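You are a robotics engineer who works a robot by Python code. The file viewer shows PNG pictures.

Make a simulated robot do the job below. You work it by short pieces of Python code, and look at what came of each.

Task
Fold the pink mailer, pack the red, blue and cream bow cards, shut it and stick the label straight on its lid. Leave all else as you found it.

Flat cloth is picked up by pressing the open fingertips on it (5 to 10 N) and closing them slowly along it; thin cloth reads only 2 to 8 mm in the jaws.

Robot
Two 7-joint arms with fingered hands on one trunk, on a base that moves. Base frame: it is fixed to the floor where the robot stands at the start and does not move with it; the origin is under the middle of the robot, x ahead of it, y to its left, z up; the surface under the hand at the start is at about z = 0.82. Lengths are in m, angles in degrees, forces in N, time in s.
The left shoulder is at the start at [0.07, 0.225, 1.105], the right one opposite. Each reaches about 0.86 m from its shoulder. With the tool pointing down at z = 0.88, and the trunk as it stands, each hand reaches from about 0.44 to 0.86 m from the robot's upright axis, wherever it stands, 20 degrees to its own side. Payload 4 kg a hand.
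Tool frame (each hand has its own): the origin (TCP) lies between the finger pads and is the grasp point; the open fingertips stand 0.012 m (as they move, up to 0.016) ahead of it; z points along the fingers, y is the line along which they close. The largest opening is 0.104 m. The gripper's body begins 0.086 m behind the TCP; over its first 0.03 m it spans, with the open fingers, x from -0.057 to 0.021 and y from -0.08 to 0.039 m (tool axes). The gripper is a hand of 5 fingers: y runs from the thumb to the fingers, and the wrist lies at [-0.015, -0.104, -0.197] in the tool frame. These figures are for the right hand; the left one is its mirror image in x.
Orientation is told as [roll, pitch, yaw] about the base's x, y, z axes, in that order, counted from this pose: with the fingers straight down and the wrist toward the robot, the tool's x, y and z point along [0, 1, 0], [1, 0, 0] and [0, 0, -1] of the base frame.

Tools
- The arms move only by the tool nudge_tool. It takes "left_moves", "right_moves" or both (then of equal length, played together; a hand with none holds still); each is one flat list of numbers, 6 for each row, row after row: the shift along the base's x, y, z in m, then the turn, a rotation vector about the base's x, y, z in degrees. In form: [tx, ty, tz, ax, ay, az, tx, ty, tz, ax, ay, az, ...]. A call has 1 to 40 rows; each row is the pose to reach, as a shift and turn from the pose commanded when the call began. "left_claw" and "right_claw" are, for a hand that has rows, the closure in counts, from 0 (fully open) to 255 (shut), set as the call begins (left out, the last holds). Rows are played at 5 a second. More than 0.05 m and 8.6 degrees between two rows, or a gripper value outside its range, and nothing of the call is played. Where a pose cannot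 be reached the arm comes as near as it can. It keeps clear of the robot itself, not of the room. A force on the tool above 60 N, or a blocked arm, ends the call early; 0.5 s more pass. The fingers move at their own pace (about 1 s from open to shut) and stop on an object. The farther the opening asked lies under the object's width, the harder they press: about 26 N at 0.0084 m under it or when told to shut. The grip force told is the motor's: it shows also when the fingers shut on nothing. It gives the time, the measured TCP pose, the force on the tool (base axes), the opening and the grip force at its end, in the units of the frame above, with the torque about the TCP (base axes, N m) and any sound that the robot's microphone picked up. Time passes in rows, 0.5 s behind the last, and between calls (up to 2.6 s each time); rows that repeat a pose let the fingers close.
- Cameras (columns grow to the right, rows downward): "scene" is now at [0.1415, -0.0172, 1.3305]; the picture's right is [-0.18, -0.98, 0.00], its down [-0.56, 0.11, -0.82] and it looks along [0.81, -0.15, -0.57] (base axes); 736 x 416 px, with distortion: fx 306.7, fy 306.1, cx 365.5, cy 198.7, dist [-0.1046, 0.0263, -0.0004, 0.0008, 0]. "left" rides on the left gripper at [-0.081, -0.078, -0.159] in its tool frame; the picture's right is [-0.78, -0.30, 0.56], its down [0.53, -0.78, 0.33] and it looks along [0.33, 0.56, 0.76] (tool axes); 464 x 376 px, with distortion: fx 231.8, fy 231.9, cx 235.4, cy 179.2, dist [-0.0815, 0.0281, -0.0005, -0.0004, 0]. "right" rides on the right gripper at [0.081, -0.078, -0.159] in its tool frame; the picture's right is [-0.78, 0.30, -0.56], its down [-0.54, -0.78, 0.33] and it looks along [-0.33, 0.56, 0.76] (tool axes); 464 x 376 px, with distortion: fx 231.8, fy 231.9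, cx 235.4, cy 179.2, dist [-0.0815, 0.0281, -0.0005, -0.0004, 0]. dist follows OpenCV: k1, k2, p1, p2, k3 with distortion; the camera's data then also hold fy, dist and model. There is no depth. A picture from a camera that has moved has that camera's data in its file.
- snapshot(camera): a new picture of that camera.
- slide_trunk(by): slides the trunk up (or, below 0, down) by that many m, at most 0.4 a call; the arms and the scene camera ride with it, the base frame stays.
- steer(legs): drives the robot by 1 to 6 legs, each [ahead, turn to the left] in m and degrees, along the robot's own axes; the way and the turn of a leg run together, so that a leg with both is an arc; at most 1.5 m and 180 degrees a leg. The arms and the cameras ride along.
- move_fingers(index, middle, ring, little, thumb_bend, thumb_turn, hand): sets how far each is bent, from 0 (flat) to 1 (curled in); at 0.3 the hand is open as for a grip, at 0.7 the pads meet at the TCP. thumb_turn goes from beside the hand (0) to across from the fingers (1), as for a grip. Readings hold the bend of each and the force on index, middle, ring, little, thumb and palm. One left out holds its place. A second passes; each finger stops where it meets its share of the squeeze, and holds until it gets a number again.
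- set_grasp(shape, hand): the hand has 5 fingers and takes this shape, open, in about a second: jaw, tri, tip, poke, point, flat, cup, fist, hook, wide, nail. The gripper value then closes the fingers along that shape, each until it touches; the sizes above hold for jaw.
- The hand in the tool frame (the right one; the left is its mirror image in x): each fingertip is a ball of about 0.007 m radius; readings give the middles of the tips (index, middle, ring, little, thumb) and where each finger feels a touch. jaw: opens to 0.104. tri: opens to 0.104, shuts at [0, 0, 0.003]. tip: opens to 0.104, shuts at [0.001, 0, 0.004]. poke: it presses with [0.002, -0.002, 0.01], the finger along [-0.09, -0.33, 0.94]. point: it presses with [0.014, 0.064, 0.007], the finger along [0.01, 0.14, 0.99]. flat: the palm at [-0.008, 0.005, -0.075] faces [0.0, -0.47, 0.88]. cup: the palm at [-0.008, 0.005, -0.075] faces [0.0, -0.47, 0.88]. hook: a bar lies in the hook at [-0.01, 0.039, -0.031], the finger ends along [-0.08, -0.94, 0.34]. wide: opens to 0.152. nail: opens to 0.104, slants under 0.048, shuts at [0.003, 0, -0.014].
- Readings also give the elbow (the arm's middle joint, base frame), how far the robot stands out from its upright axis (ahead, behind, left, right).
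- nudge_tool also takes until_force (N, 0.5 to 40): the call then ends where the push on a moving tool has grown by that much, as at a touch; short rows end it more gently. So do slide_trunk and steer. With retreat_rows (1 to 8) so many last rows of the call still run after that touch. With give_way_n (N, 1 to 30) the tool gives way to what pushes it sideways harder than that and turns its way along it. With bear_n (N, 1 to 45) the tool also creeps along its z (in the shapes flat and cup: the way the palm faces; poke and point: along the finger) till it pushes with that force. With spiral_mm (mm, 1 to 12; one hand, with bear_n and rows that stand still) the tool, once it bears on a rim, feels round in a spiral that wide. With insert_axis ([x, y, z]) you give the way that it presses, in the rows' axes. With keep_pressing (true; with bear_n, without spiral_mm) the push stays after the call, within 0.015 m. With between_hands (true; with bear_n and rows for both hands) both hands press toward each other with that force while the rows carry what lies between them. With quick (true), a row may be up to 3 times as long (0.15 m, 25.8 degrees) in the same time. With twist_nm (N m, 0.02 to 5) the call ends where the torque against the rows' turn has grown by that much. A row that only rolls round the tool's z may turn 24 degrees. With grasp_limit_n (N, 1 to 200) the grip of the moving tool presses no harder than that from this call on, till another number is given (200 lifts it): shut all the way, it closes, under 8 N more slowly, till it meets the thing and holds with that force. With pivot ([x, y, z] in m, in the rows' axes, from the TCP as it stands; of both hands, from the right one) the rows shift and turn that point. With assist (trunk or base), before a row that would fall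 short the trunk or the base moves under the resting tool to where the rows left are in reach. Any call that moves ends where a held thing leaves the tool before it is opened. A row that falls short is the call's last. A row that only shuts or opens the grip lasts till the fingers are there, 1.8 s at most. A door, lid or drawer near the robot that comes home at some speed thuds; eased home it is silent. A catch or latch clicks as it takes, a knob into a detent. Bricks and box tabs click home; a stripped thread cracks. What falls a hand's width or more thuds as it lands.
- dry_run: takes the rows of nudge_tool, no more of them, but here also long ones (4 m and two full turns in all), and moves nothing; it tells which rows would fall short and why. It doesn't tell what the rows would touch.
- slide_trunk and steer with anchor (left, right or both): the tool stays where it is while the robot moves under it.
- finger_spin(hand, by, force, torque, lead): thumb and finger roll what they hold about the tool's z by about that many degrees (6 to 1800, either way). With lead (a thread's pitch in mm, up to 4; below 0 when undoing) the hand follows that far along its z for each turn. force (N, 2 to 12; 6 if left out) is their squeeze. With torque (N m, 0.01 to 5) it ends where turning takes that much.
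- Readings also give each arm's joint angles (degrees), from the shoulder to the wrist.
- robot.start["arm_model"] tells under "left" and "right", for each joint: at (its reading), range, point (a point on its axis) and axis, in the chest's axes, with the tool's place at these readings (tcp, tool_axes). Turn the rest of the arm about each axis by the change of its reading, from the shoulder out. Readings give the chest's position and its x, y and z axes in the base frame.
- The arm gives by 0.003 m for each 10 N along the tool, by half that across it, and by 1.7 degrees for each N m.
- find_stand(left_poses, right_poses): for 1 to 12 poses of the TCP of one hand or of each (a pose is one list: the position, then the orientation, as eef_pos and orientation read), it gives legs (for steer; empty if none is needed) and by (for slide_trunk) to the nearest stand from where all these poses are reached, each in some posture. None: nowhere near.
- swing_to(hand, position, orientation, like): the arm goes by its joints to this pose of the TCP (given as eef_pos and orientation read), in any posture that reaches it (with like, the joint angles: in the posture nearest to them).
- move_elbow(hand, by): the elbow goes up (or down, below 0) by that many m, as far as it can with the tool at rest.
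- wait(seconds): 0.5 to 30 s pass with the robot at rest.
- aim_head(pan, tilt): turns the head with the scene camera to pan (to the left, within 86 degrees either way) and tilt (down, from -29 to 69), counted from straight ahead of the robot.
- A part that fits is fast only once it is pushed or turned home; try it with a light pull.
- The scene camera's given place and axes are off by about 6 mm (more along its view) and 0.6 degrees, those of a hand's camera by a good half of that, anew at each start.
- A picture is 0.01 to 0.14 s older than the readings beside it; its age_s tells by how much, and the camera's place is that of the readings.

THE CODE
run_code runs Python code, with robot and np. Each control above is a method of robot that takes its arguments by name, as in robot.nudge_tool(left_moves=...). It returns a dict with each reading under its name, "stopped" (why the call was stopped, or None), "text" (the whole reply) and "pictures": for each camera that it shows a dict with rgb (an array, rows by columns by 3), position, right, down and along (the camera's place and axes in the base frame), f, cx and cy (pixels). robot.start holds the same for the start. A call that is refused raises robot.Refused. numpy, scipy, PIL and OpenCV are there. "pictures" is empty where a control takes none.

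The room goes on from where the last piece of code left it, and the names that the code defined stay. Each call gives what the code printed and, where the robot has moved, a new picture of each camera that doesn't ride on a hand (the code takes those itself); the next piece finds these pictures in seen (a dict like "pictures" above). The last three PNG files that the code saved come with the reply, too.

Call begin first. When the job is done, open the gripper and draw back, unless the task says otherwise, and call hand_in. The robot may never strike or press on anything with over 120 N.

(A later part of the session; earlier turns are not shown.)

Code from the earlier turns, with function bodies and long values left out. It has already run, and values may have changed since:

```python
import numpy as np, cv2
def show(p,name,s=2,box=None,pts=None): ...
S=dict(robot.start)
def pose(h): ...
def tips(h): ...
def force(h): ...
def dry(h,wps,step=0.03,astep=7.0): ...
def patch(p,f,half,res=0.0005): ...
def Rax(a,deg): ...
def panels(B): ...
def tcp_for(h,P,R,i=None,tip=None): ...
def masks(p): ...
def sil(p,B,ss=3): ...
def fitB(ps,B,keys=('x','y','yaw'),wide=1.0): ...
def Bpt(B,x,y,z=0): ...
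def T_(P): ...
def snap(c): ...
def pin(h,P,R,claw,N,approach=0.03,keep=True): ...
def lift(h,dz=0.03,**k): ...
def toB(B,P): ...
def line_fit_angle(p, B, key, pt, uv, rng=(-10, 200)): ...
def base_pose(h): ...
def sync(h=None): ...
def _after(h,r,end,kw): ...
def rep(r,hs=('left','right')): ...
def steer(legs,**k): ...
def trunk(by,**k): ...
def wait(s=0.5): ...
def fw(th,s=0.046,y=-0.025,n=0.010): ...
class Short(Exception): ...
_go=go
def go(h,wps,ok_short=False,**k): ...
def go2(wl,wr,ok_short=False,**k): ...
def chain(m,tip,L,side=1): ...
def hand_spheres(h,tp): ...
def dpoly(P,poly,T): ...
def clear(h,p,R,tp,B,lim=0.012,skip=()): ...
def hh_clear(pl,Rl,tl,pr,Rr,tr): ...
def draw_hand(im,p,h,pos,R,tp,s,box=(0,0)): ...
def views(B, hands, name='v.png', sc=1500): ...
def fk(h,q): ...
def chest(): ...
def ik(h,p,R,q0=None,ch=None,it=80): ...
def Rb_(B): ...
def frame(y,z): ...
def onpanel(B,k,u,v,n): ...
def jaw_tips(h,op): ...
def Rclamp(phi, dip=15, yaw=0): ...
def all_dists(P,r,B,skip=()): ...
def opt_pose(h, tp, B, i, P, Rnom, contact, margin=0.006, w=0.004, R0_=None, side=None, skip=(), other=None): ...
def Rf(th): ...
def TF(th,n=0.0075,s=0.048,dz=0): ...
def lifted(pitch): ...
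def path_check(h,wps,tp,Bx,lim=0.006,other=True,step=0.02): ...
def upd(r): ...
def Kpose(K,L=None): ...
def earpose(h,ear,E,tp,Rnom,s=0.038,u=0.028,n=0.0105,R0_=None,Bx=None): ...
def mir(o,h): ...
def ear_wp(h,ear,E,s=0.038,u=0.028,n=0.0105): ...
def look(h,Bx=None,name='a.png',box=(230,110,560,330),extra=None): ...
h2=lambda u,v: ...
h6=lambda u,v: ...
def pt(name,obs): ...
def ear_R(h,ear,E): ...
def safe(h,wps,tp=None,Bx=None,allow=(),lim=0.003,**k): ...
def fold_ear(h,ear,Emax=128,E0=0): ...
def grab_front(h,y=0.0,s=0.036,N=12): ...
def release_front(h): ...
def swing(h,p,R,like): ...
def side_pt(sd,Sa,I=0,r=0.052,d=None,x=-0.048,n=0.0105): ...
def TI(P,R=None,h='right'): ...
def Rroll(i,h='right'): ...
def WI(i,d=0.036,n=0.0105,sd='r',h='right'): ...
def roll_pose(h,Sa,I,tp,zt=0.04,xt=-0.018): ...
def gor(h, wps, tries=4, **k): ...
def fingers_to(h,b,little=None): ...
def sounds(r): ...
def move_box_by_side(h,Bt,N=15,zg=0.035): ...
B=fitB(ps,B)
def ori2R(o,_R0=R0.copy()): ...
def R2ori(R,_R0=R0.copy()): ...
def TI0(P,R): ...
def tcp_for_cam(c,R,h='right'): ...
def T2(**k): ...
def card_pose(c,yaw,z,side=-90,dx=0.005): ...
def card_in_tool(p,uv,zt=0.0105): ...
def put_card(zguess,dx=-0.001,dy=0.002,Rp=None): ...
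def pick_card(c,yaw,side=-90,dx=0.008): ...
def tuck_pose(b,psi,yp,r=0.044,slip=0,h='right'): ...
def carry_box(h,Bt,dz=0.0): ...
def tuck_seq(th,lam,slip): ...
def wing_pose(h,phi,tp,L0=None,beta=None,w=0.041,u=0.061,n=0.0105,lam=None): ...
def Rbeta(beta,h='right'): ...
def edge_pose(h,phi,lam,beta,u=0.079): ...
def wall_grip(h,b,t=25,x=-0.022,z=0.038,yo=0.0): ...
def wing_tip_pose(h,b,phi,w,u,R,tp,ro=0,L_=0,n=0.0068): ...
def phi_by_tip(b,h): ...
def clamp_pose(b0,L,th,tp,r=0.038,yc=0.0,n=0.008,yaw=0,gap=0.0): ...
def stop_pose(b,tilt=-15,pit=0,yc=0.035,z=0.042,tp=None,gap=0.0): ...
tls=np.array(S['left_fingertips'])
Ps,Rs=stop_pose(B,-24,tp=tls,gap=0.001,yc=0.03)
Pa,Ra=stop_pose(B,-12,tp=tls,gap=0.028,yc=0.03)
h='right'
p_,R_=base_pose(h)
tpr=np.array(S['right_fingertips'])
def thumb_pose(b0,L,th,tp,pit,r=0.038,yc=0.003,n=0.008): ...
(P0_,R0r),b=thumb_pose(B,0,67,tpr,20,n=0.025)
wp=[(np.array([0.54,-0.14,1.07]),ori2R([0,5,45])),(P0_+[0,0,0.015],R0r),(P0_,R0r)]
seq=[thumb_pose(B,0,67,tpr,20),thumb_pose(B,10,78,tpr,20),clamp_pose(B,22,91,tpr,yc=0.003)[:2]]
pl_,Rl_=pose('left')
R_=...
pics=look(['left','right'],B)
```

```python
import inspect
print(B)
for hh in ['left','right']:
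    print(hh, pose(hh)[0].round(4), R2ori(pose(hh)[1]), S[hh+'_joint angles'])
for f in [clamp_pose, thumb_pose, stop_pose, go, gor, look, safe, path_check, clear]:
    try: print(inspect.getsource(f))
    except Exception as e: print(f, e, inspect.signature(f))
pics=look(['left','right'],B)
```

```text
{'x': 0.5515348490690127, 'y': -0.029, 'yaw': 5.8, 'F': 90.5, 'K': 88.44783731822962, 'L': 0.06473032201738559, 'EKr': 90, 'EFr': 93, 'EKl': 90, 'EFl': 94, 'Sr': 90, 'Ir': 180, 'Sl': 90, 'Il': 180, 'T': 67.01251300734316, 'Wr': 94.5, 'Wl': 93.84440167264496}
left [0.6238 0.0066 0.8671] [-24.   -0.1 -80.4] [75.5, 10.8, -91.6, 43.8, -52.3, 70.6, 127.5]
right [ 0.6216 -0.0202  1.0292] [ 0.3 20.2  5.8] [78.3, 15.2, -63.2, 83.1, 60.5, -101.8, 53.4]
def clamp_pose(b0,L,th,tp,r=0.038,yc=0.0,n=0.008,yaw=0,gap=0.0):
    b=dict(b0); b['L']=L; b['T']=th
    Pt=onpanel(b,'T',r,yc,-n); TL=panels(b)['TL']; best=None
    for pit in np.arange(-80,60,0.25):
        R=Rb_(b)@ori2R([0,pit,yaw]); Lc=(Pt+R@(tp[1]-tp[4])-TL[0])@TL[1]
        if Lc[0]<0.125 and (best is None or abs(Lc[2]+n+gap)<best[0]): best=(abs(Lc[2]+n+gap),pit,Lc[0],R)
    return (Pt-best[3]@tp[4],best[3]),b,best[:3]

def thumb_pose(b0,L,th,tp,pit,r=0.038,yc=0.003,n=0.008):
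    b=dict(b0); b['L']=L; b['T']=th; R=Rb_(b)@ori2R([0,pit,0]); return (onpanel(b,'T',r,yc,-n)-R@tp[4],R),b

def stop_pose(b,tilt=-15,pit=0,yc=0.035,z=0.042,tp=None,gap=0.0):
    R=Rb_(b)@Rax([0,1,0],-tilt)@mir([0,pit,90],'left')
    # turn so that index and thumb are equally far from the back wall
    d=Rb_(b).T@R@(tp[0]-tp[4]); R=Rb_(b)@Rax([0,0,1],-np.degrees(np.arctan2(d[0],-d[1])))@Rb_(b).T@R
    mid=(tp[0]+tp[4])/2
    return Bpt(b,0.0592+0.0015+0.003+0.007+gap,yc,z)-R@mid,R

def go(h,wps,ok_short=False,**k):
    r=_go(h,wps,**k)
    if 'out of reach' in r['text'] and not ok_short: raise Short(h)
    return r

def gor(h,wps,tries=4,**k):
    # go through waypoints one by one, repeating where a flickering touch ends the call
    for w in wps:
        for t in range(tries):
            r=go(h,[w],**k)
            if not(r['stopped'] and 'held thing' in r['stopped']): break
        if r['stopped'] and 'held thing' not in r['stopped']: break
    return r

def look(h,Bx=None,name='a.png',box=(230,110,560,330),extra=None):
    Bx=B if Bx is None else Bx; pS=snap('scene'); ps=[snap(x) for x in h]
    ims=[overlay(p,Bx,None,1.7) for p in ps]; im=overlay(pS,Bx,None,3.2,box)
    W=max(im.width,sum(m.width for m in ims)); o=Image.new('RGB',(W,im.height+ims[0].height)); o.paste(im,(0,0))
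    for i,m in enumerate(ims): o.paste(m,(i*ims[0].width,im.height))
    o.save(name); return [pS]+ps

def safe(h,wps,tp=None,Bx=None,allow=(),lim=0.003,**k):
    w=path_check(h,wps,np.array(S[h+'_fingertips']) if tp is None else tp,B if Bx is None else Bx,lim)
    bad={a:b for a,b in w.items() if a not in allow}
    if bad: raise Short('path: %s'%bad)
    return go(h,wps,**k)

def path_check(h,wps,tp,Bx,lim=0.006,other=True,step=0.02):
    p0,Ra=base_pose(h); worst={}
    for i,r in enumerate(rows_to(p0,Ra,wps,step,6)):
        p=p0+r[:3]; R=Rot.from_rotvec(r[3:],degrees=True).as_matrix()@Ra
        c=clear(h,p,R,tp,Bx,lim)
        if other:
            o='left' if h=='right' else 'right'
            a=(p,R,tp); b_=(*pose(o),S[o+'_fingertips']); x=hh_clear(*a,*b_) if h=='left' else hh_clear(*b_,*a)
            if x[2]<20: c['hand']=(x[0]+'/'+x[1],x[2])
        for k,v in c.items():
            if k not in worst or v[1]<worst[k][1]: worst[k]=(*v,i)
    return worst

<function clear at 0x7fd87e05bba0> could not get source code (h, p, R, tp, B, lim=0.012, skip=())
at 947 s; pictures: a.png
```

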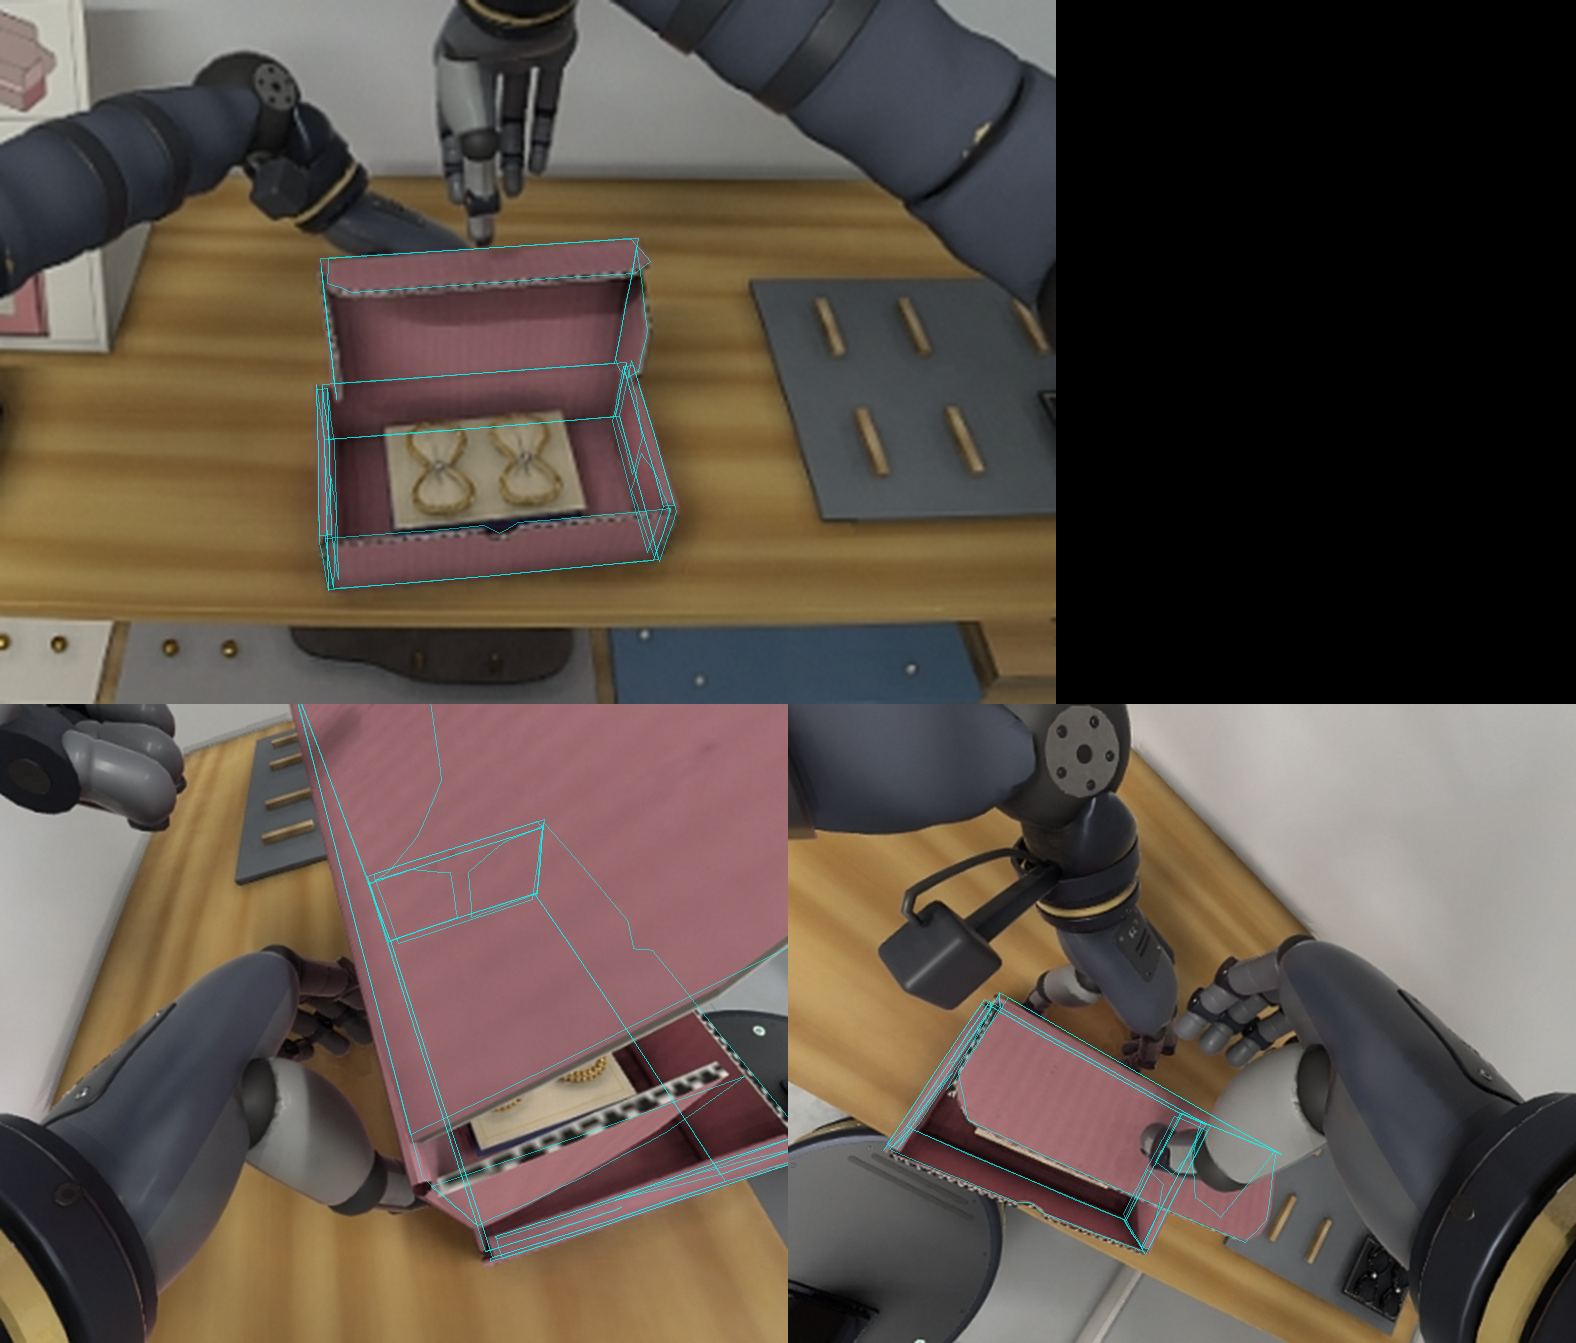

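```python
h='right'
for (w,b) in seq:
    print(b['L'],b['T'],w[0].round(4),R2ori(w[1]))
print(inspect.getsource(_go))
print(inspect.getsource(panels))
```

```text
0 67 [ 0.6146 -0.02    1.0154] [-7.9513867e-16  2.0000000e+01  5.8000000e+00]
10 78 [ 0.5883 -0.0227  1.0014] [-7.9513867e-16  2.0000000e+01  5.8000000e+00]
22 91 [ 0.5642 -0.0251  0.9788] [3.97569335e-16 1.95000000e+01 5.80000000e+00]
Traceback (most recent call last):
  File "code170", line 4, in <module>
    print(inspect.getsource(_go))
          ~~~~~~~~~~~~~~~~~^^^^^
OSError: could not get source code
at 947 s; pictures: none, as the robot has not moved
```

```python
r=gor(h,[seq[0][0]],step=0.006,astep=3,hold=2)
print(force(h), S['right_finger forces'] if 'right_finger forces' in S else [k for k in S if 'right' in k])
r=gor(h,[seq[1][0]],step=0.005,astep=3,hold=2)
print(r['text'][:1500])
pics=look(['left','right'],seq[1][1])
```

```text
t=947.9 stop=None
 r p=[0.6144 -0.0204 1.0150] o=[0.3 20.2 5.8] F=[-0.4 0.7 0.3] Fm=[-0.3 0.1 0.5] open=0.0443 ff=[0.0, 0.0, 0.0, 0.0, 0.3, 0.0]
   touch [None, None, None, None, [0.0041, -0.035, 0.0118]]
[-0.35027611  0.74652974  0.3       ] [0.0, 0.0, 0.0, 0.0, 0.3, 0.0]
t=949.9 stop=None
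 r p=[0.5886 -0.0225 1.0003] o=[0.3 20.2 5.8] F=[0.6 -0.9 1.3] Fm=[0.6 0.2 1.2] open=0.0457 ff=[0.0, 0.0, 0.0, 0.1, 0.9, 0.0]
   touch [None, None, None, None, [0.0018, -0.0336, 0.0123]]
t: 949.9
left_eef_pos: [0.7014, -0.0641, 0.8669]
left_orientation: [-24.0, -0.1, -91.5]
left_wrist_force: [-0.7, 0.6, 0.8]
left_mean force: [0.06, -0.06, 0.07]
left_torque: [0.01, 0.04, -0.02]
left_opening: 0.069
left_grasp_force: 0.1
left_shape: jaw
left_bend: [0.43, 0.43, 0.42, 0.43, 0.44, 0.99]
left_finger forces: [0.1, 0.1, 0.0, 0.0, 0.0, 0.0]
left_fingertips: [[-0.0056, 0.0418, 0.0042], [0.0112, 0.0421, 0.0036], [0.027, 0.0429, 0.0003], [0.0432, 0.044, -0.0129], [0.0002, -0.0434, 0.0031]]
left_joint angles: [75.5, 10.8, -91.6, 43.8, -52.3, 70.6, 127.5]
left_elbow: [0.5666, 0.234, 1.1128]
right_eef_pos: [0.6613, -0.0864, 1.0003]
right_orientation: [0.3, 20.2, -5.3]
right_wrist_force: [0.4, -1.0, 1.3]
right_mean force: [0.58, 0.07, 1.19]
right_torque: [0.0, 0.04, 0.02]
right_opening: 0.0457
right_grasp_force: 0.0
right_shape: jaw
right_bend: [0.53, 0.52, 0.53, 0.52, 0.53, 1.0]
right_finger forces: [0.0, 0.0, 0.0, 0.1, 0.9, 0.0]
right_fingertips: [[0.0062, 0.0298, 0.0042], [-0.0114, 0.0302, 0.0049], [-0.0266, 0.0298, -0.0001], [-0.0431, 0.0337, -0.0111], [-0.0007, -0.0309, 0.0025]]
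right_touch: [-, -, -, -, [0.0018, -0.0336, 0.0123]]
right_joint angles: [73.7, 18.4, -63.8, 92.5, 59.2, -102.4, 58.6]
right_elbow: [0.4559, -0.3394, 1.1159]
right joints allow a turn about the tool's z of: [100.0, -130.0]
trunk travel left (down, up): [-0.691, 0.249]
robot x, y, heading: [0.1438, 0.0396, -10.0]
stands out: [0.701, 0.27, 0.335, 0.386]
chest position: [0.1392, 0.0378, 1.198]
chest
at 950 s; pictures: scene, a.png
```

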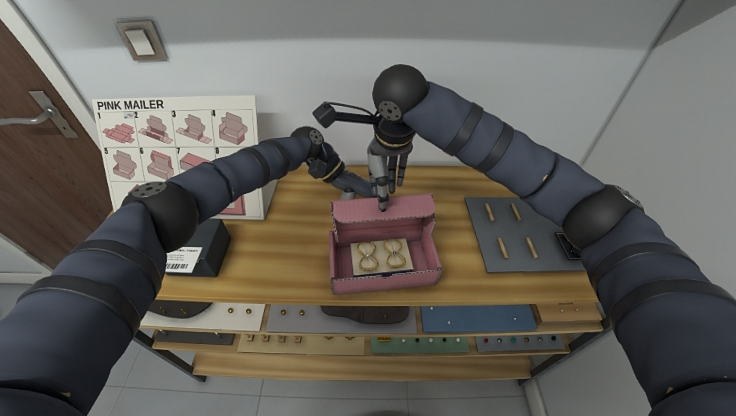

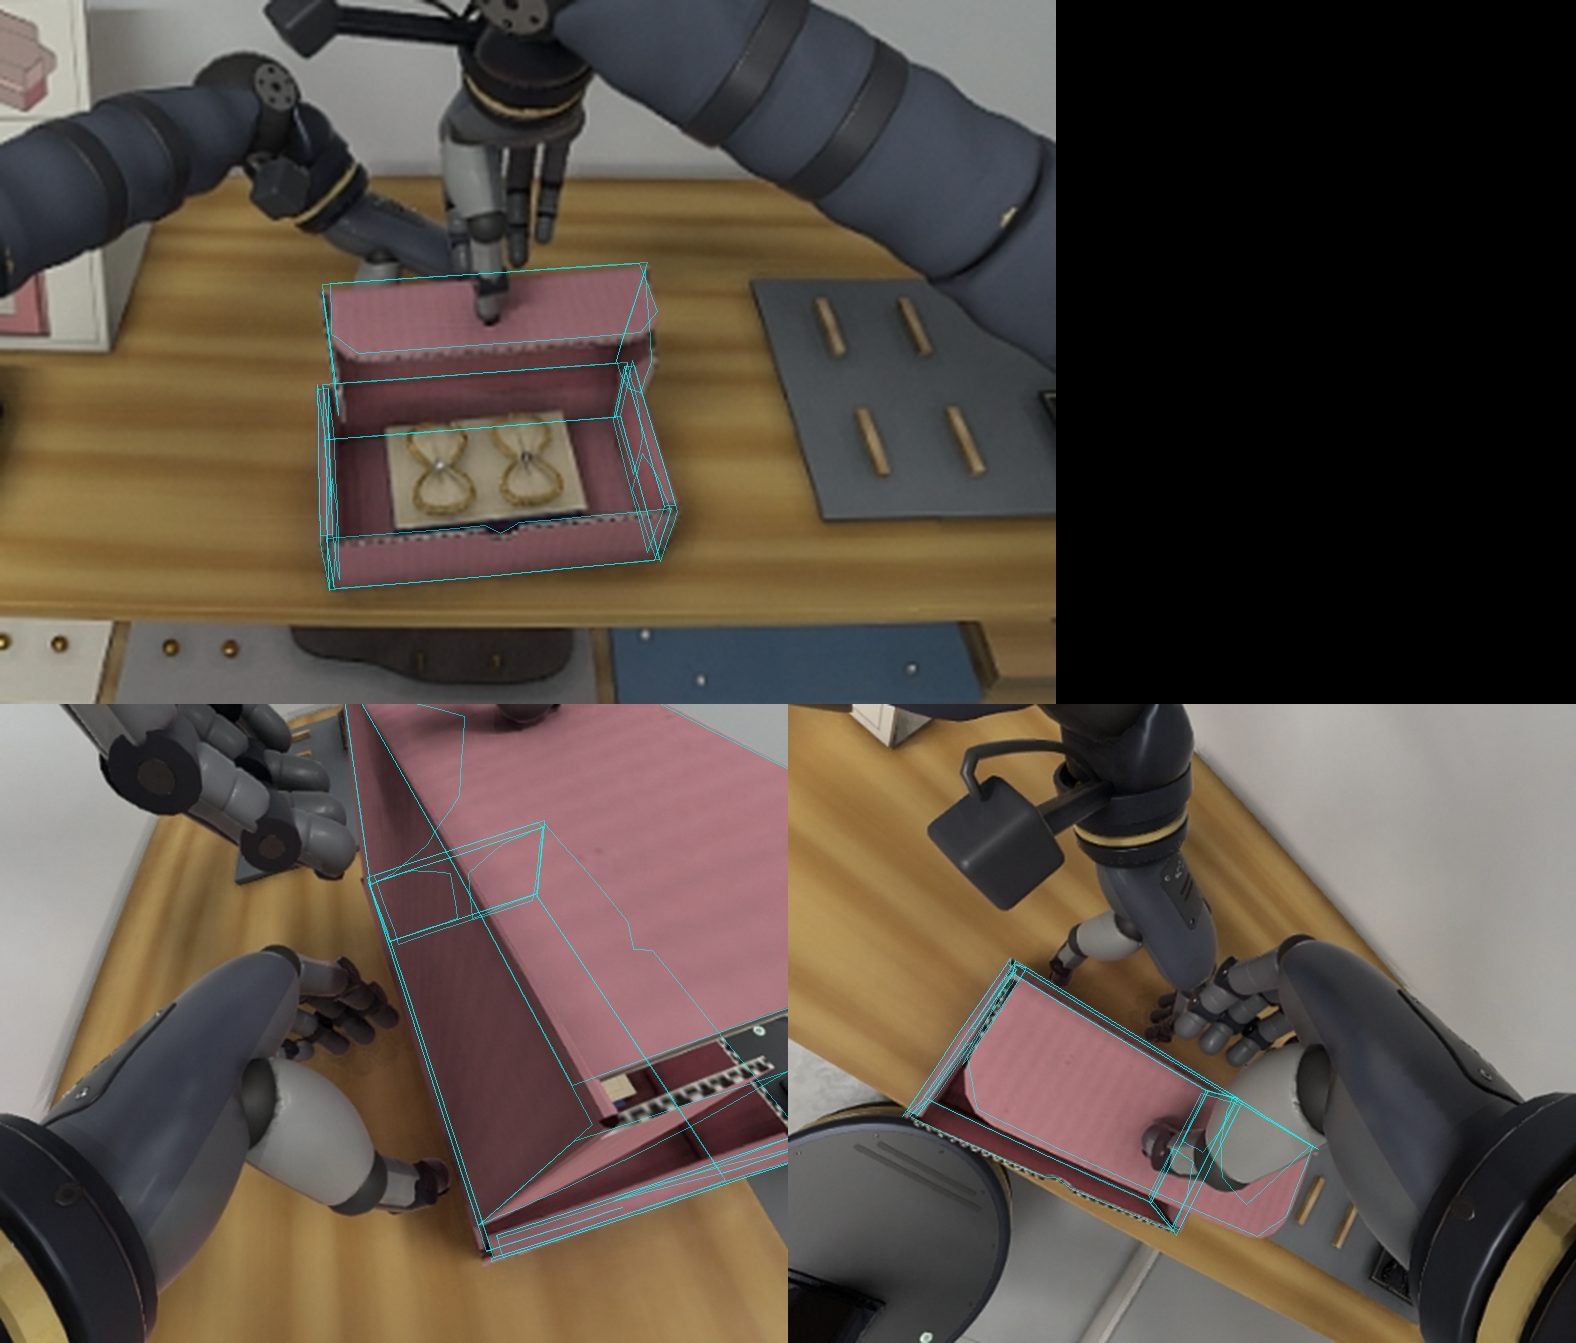

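```python
show(pics[0],'b.png',7,(320,180,450,300))
show(pics[1],'c.png',3.5,(230,170,464,376))
b2=fitB(pics[:1]+pics[2:],seq[1][1],['x','y','yaw','L','T'])
print(b2)
```

```text
fit {'x': 0.5522, 'y': -0.0296, 'yaw': 6.5603, 'L': 11.4568, 'T': 74.3375} cost 2933
{'x': 0.5522389310253424, 'y': -0.02960307969916483, 'yaw': 6.5603480277320205, 'F': 90.5, 'K': 88.44783731822962, 'L': 11.456830474901603, 'EKr': 90, 'EFr': 93, 'EKl': 90, 'EFl': 94, 'Sr': 90, 'Ir': 180, 'Sl': 90, 'Il': 180, 'T': 74.33752071677348, 'Wr': 94.5, 'Wl': 93.84440167264496}
at 950 s; pictures: b.png, c.png
```

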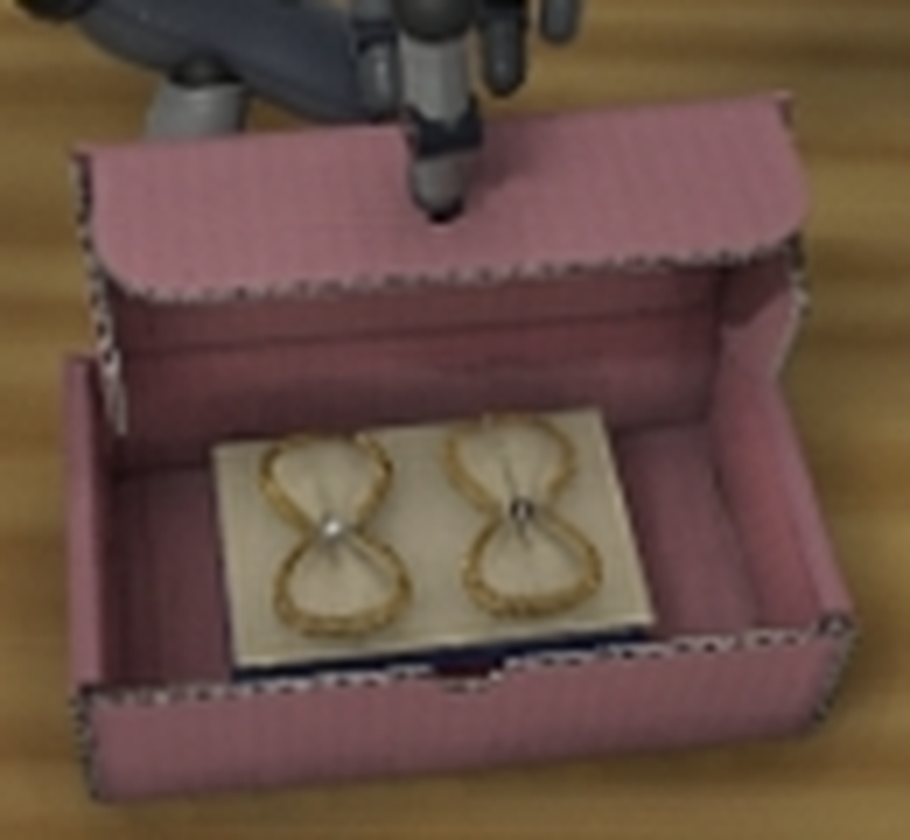

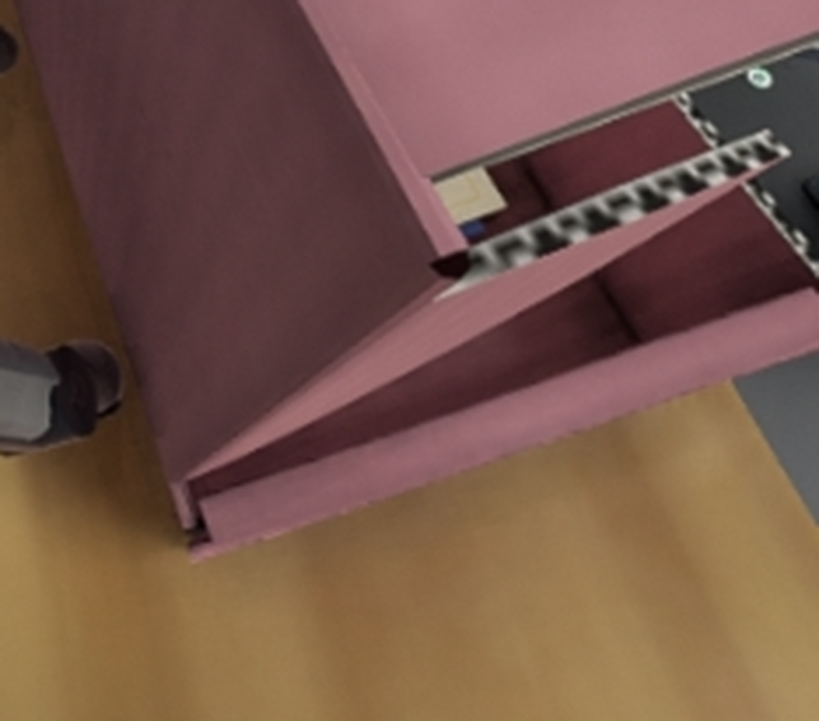

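```python
r=gor(h,[seq[2][0]],step=0.004,astep=3,hold=3)
pics=look(['left','right'],seq[2][1])
b2=fitB(pics[:1]+pics[2:],seq[2][1],['x','y','yaw','L','T'])
show(pics[0],'b.png',7,(320,180,450,300))
```

```text
t=952.4 stop=None
 r p=[0.5648 -0.0261 0.9782] o=[0.1 19.8 5.7] F=[-1.4 -0.4 2.5] Fm=[-0.1 -0.1 3.9] open=0.0461 ff=[0.1, 0.0, 0.1, 0.0, 3.2, 0.1]
   touch [None, None, None, None, [-0.0001, -0.0272, 0.0073]]
fit {'x': 0.5511, 'y': -0.0305, 'yaw': 6.6186, 'L': 24.4958, 'T': 86.7758} cost 2949
at 952 s; pictures: scene, a.png, b.png
```

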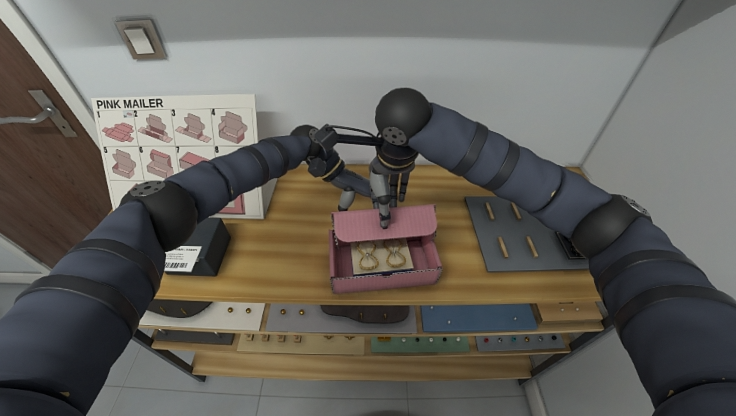

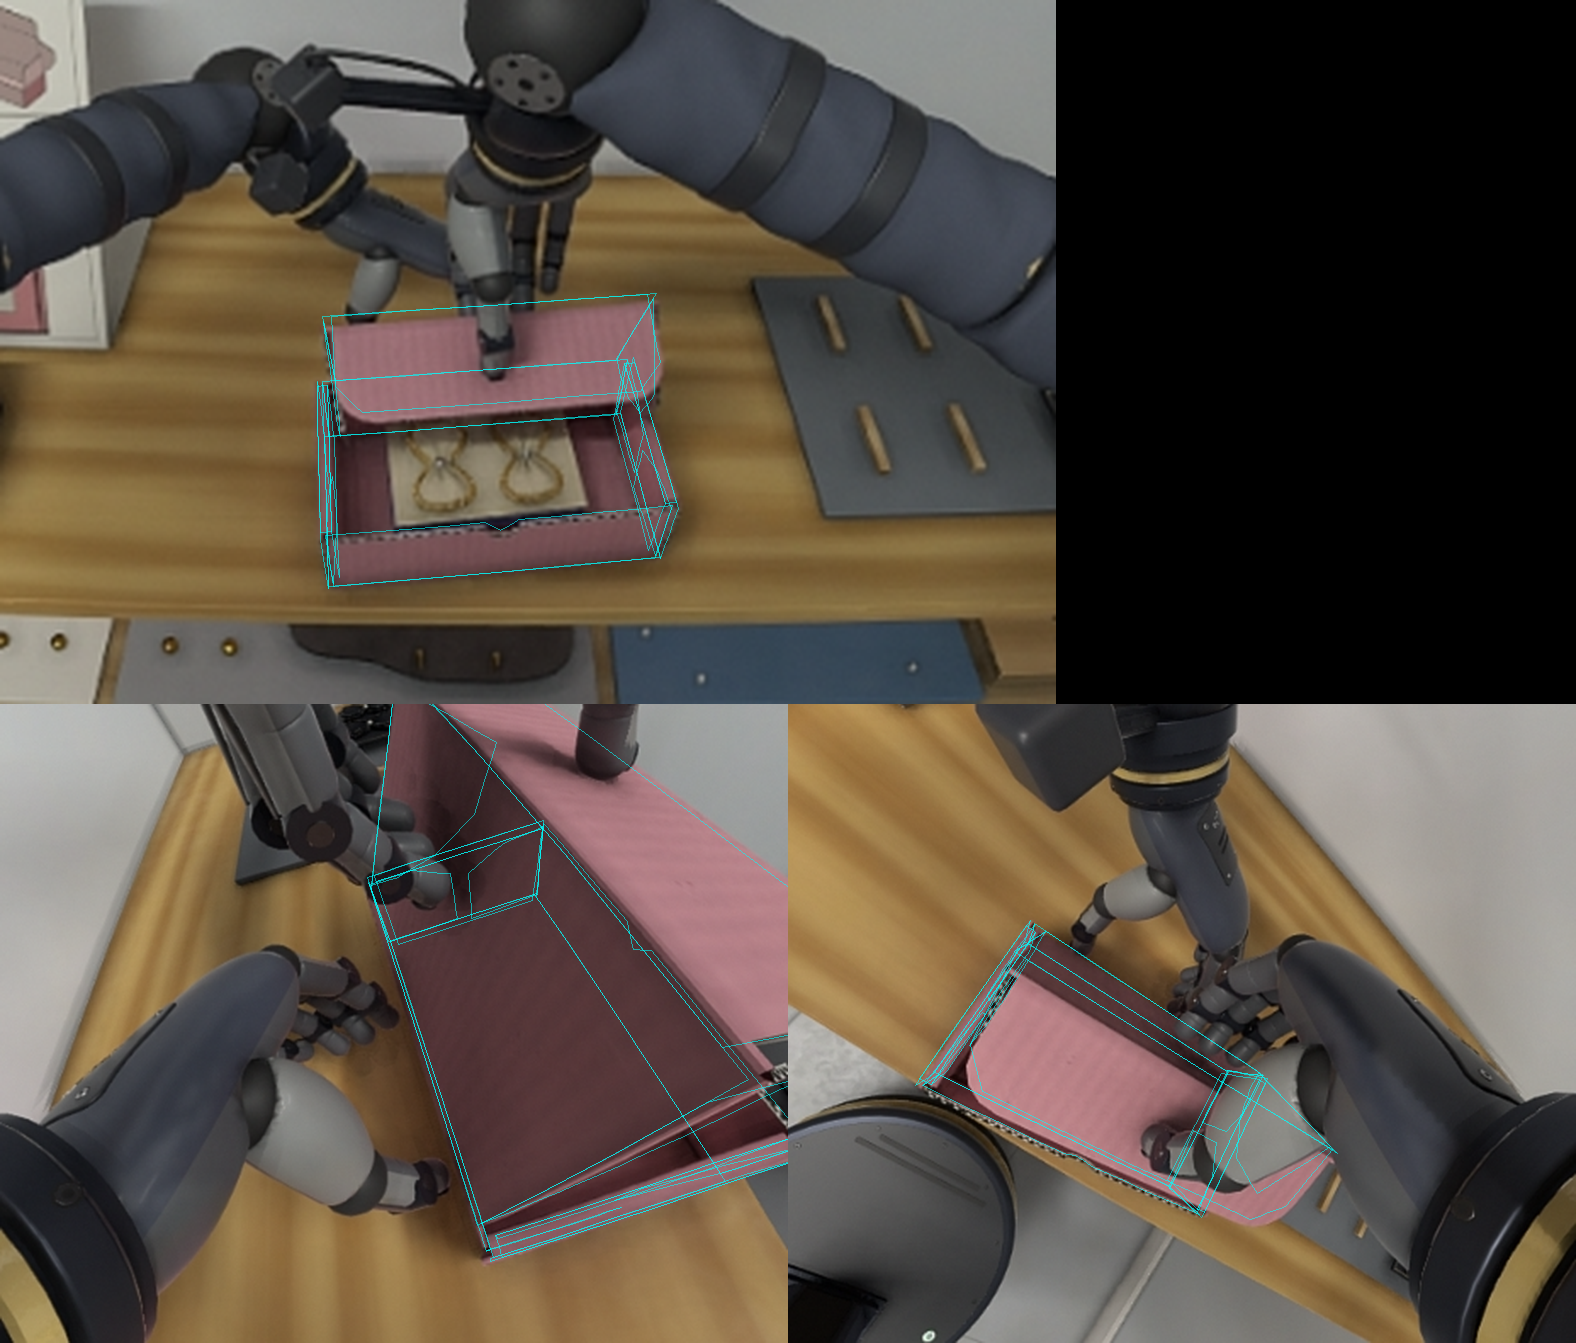

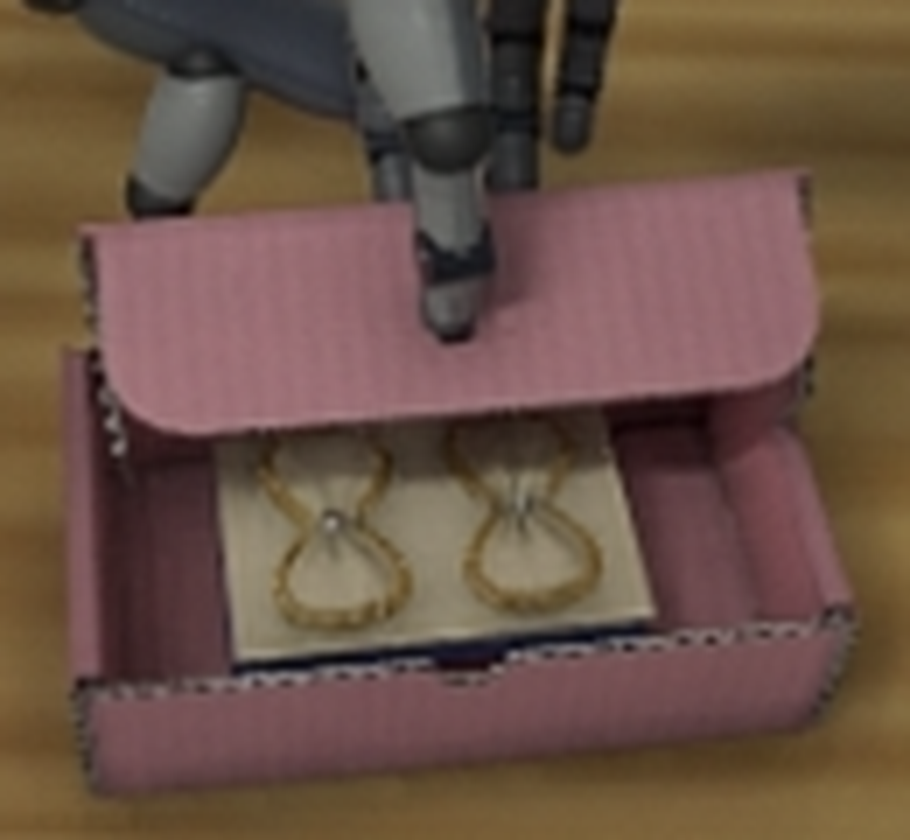

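```python
B['x']=0.5515;B['y']=-0.0298;B['yaw']=6.3
tpn=np.array(S['right_fingertips']); print(tpn-tpr)
w1=clamp_pose(B,29,96,tpr,yc=0.003); w2=clamp_pose(B,35,100,tpr,yc=0.003)
print(w1[0][0],w1[2],w2[0][0],w2[2])
print(path_check(h,[w1[0],w2[0]],tpr,w2[1],0.003))
r=gor(h,[w1[0],w2[0]],step=0.004,astep=3,hold=3)
pics=look(['left','right'],w2[1])
b2=fitB(pics[:1]+pics[2:],w2[1],['x','y','yaw','L','T'])
show(pics[0],'b.png',7,(320,180,450,300))
```

```text
[[ 0.      0.      0.    ]
 [ 0.      0.      0.    ]
 [ 0.      0.      0.    ]
 [ 0.0001  0.0009  0.0003]
 [-0.0009  0.0011  0.0008]]
[ 0.55416725 -0.02688974  0.96937695] (np.float64(8.574013703778124e-05), np.float64(12.0), np.float64(0.07896918789151883)) [ 0.54700462 -0.0276805   0.96078125] (np.float64(8.658539864969152e-05), np.float64(5.5), np.float64(0.07667264053153482))
{'T': ('thumb_tip', -2, 3), 'L': ('middle_tip', -2, 3)}
t=954.1 stop=None
 r p=[0.5525 -0.0269 0.9685] o=[0.3 12.1 6.3] F=[-1.1 1.1 3.3] Fm=[-1.1 -0.2 3.6] open=0.0459 ff=[0.0, 0.1, 0.0, 0.0, 3.3, 0.0]
   touch [None, None, None, None, [-0.0005, -0.0261, 0.0072]]
t=955.4 stop=None
 r p=[0.5459 -0.0285 0.9609] o=[0.1 5.8 6.3] F=[-1.3 0.5 3.6] Fm=[-1.5 0.1 4.1] open=0.0464 ff=[0.0, 0.0, 0.1, 0.0, 3.3, 0.0]
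   touch [None, None, None, None, [-0.0004, -0.0258, 0.0073]]
fit {'x': 0.5513, 'y': -0.03, 'yaw': 6.3262, 'L': 38.2522, 'T': 94.833} cost 2928
at 955 s; pictures: scene, a.png, b.png
```

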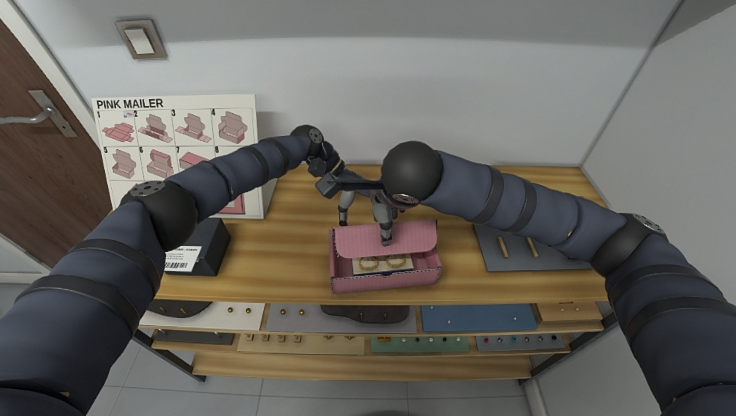

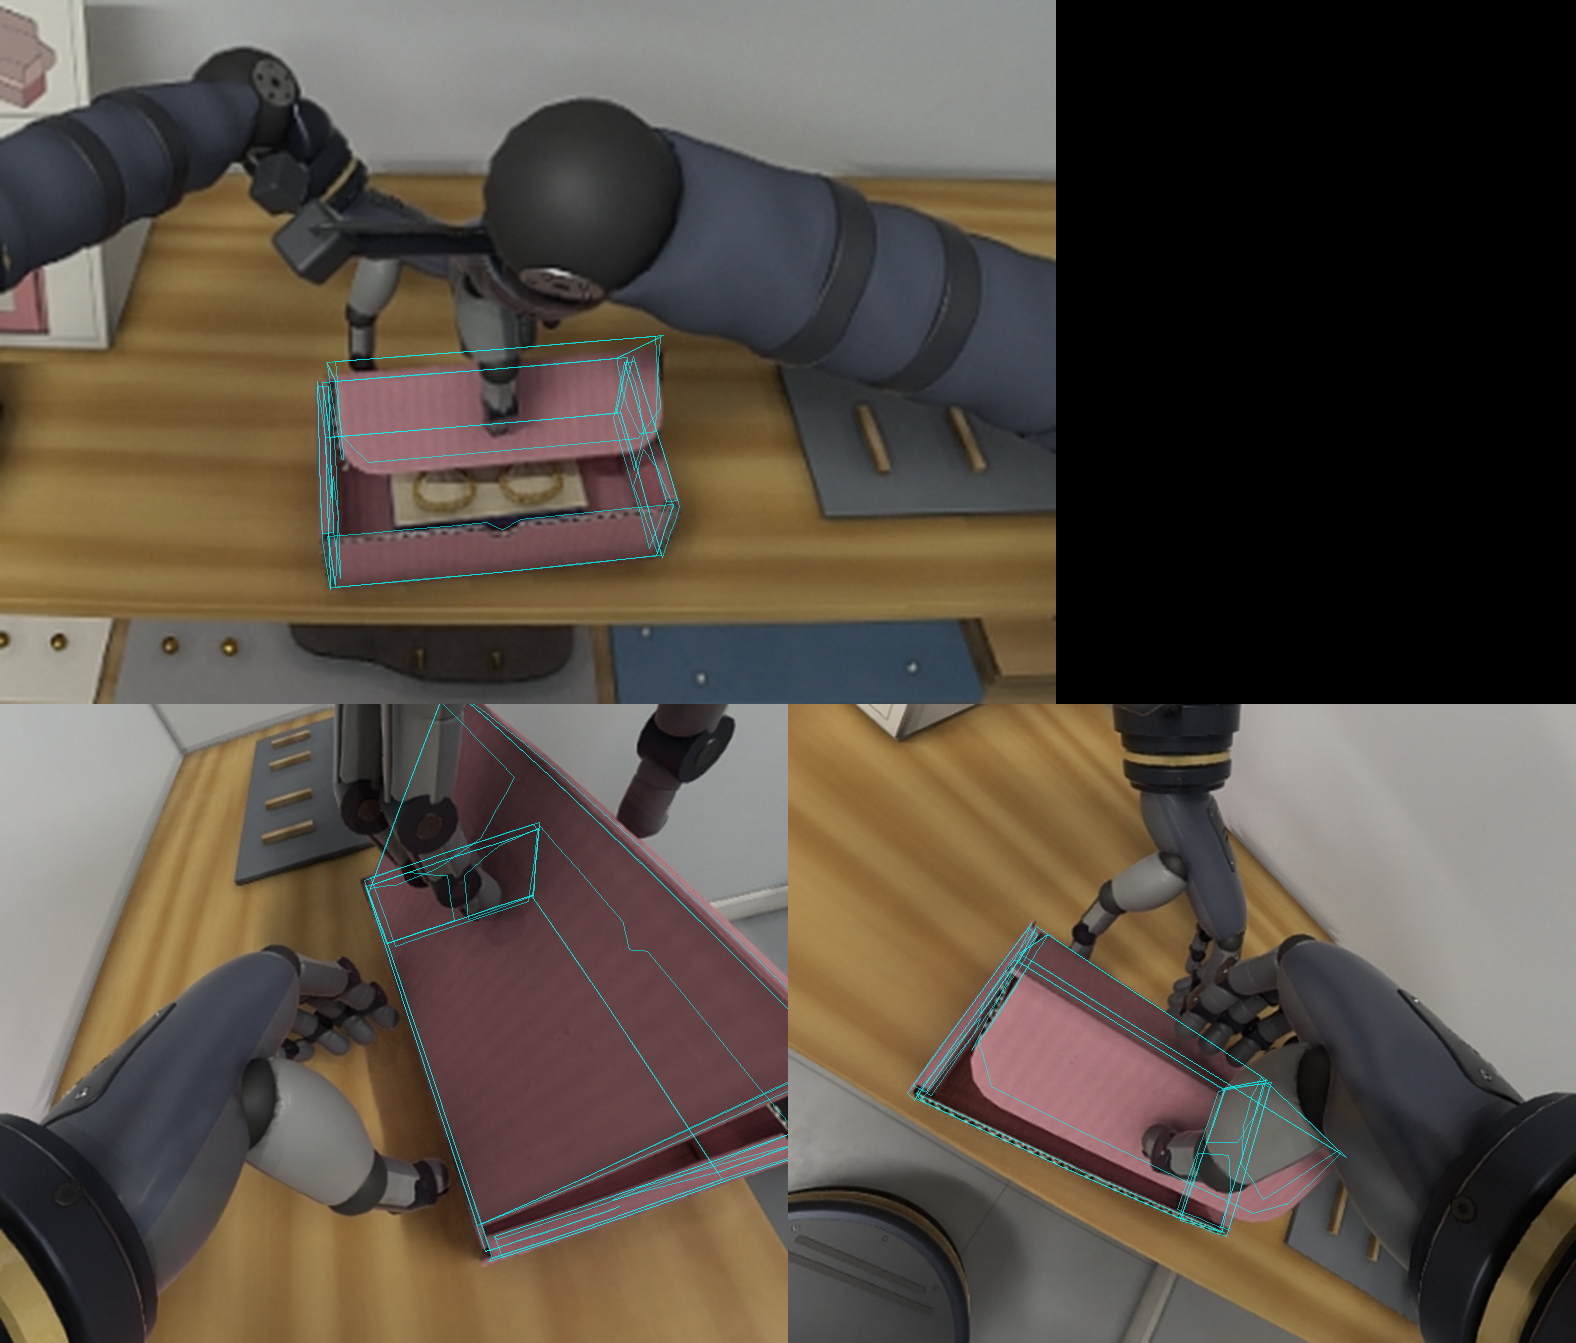

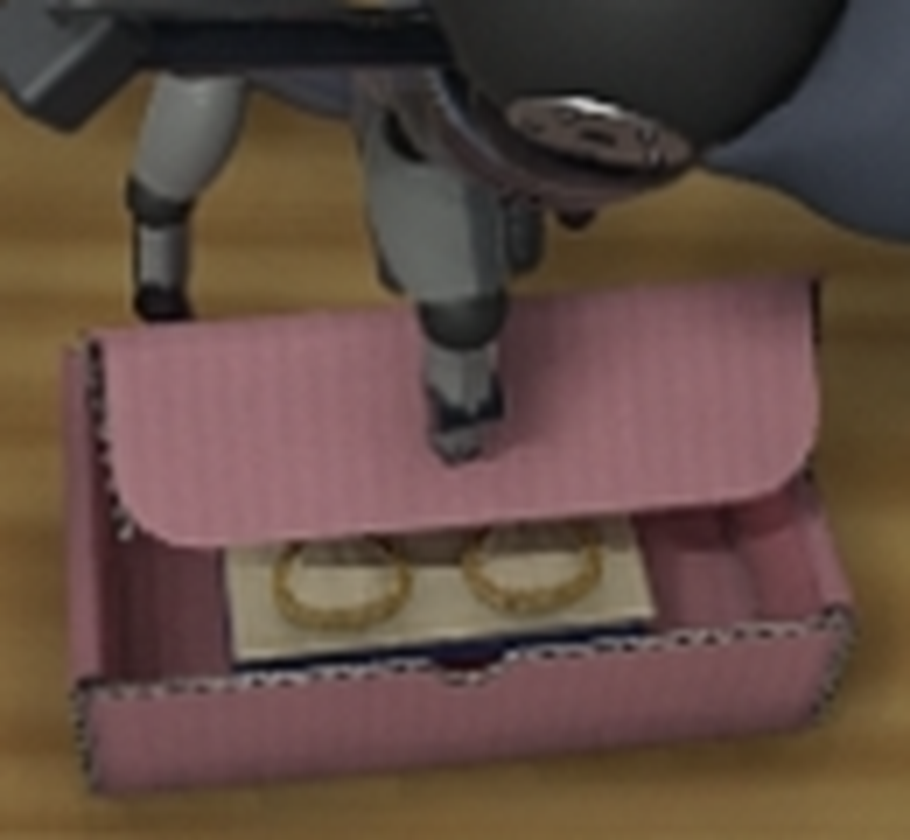

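```python
def tipinfo(b):
    T=tips('right'); P=panels(b)
    for k in ['T','TL']:
        pass
    TL=P['TL']; print('keys',list(P.keys()))
    print('fingers in lid frame',[((t-TL[0])@TL[1]).round(4) for t in T[:4]])
    o=onpanel(b,'T',0,0,0); A=np.array([onpanel(b,'T',1,0,0)-o,onpanel(b,'T',0,1,0)-o,onpanel(b,'T',0,0,1)-o])
    print('thumb in tuck frame',(A@(T[4]-o)).round(4))
    print('tuck tip in box',toB(b,onpanel(b,'T',0.058,0,0)).round(4),toB(b,onpanel(b,'T',0.058,0,-0.0015)).round(4), 'crease',toB(b,o).round(4))
tipinfo(b2)
b3=fitB(pics,b2,['L','T','K'])
tipinfo(b3)
for L in [50,55,60,62,65,70]:
    print(L,[ (th,toB(B,onpanel({**B,'L':L,'T':th},'T',0.058,0,-0.0015)).round(4)[[0,2]].tolist()) for th in (100,104,108,112)])
print('front wall top inner', toB(B,onpanel(B,'F',0.063,0,0.0015)), toB(B,onpanel(B,'F',0.063,0,-0.0015)))
```

```text
keys ['base', 'Tbase', 'F', 'TF', 'K', 'TK', 'L', 'TL', 'T', 'TT', 'EFl', 'TEFl', 'EKl', 'TEKl', 'Wl', 'TWl', 'Sl', 'TSl', 'Gl', 'TGl', 'Il', 'TIl', 'EFr', 'TEFr', 'EKr', 'TEKr', 'Wr', 'TWr', 'Sr', 'TSr', 'Gr', 'TGr', 'Ir', 'TIr']
fingers in lid frame [array([ 0.0774,  0.0082, -0.0118]), array([ 0.0766, -0.0094, -0.0116]), array([ 0.0806, -0.0246, -0.0146]), array([ 0.086 , -0.0411, -0.0249])]
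thumb in tuck frame [ 0.032   0.0012 -0.0062]
tuck tip in box [-0.0519 -0.      0.1161] [-0.0529 -0.      0.1172] crease [-0.0085 -0.      0.1546]
fit {'L': 39.8279, 'T': 93.3613, 'K': 87.5003} cost 3371
keys ['base', 'Tbase', 'F', 'TF', 'K', 'TK', 'L', 'TL', 'T', 'TT', 'EFl', 'TEFl', 'EKl', 'TEKl', 'Wl', 'TWl', 'Sl', 'TSl', 'Gl', 'TGl', 'Il', 'TIl', 'EFr', 'TEFr', 'EKr', 'TEKr', 'Wr', 'TWr', 'Sr', 'TSr', 'Gr', 'TGr', 'Ir', 'TIr']
fingers in lid frame [array([ 0.078 ,  0.0082, -0.0119]), array([ 0.0772, -0.0094, -0.0116]), array([ 0.0811, -0.0246, -0.0147]), array([ 0.0864, -0.0411, -0.0251])]
thumb in tuck frame [ 0.0316  0.0012 -0.0063]
tuck tip in box [-0.0524 -0.      0.116 ] [-0.0534  0.      0.1171] crease [-0.0085 -0.      0.1538]
50 [(100, [-0.0576, 0.0899]), (104, [-0.0541, 0.0878]), (108, [-0.0505, 0.086]), (112, [-0.0468, 0.0844])]
55 [(100, [-0.0596, 0.0794]), (104, [-0.0559, 0.0777]), (108, [-0.0522, 0.0762]), (112, [-0.0483, 0.0749])]
60 [(100, [-0.0607, 0.0689]), (104, [-0.0569, 0.0674]), (108, [-0.053, 0.0662]), (112, [-0.0491, 0.0653])]
62 [(100, [-0.0609, 0.0646]), (104, [-0.057, 0.0633]), (108, [-0.0531, 0.0623]), (112, [-0.0492, 0.0615])]
65 [(100, [-0.0609, 0.0583]), (104, [-0.057, 0.0571]), (108, [-0.053, 0.0563]), (112, [-0.049, 0.0557])]
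70 [(100, [-0.0601, 0.0477]), (104, [-0.0561, 0.0469]), (108, [-0.0521, 0.0464]), (112, [-0.0481, 0.0462])]
front wall top inner [-5.82498289e-02 -2.93810958e-18 -6.30106910e-02] [-6.12497146e-02 -1.14742359e-17 -6.29845113e-02]
at 955 s; pictures: none, as the robot has not moved
```

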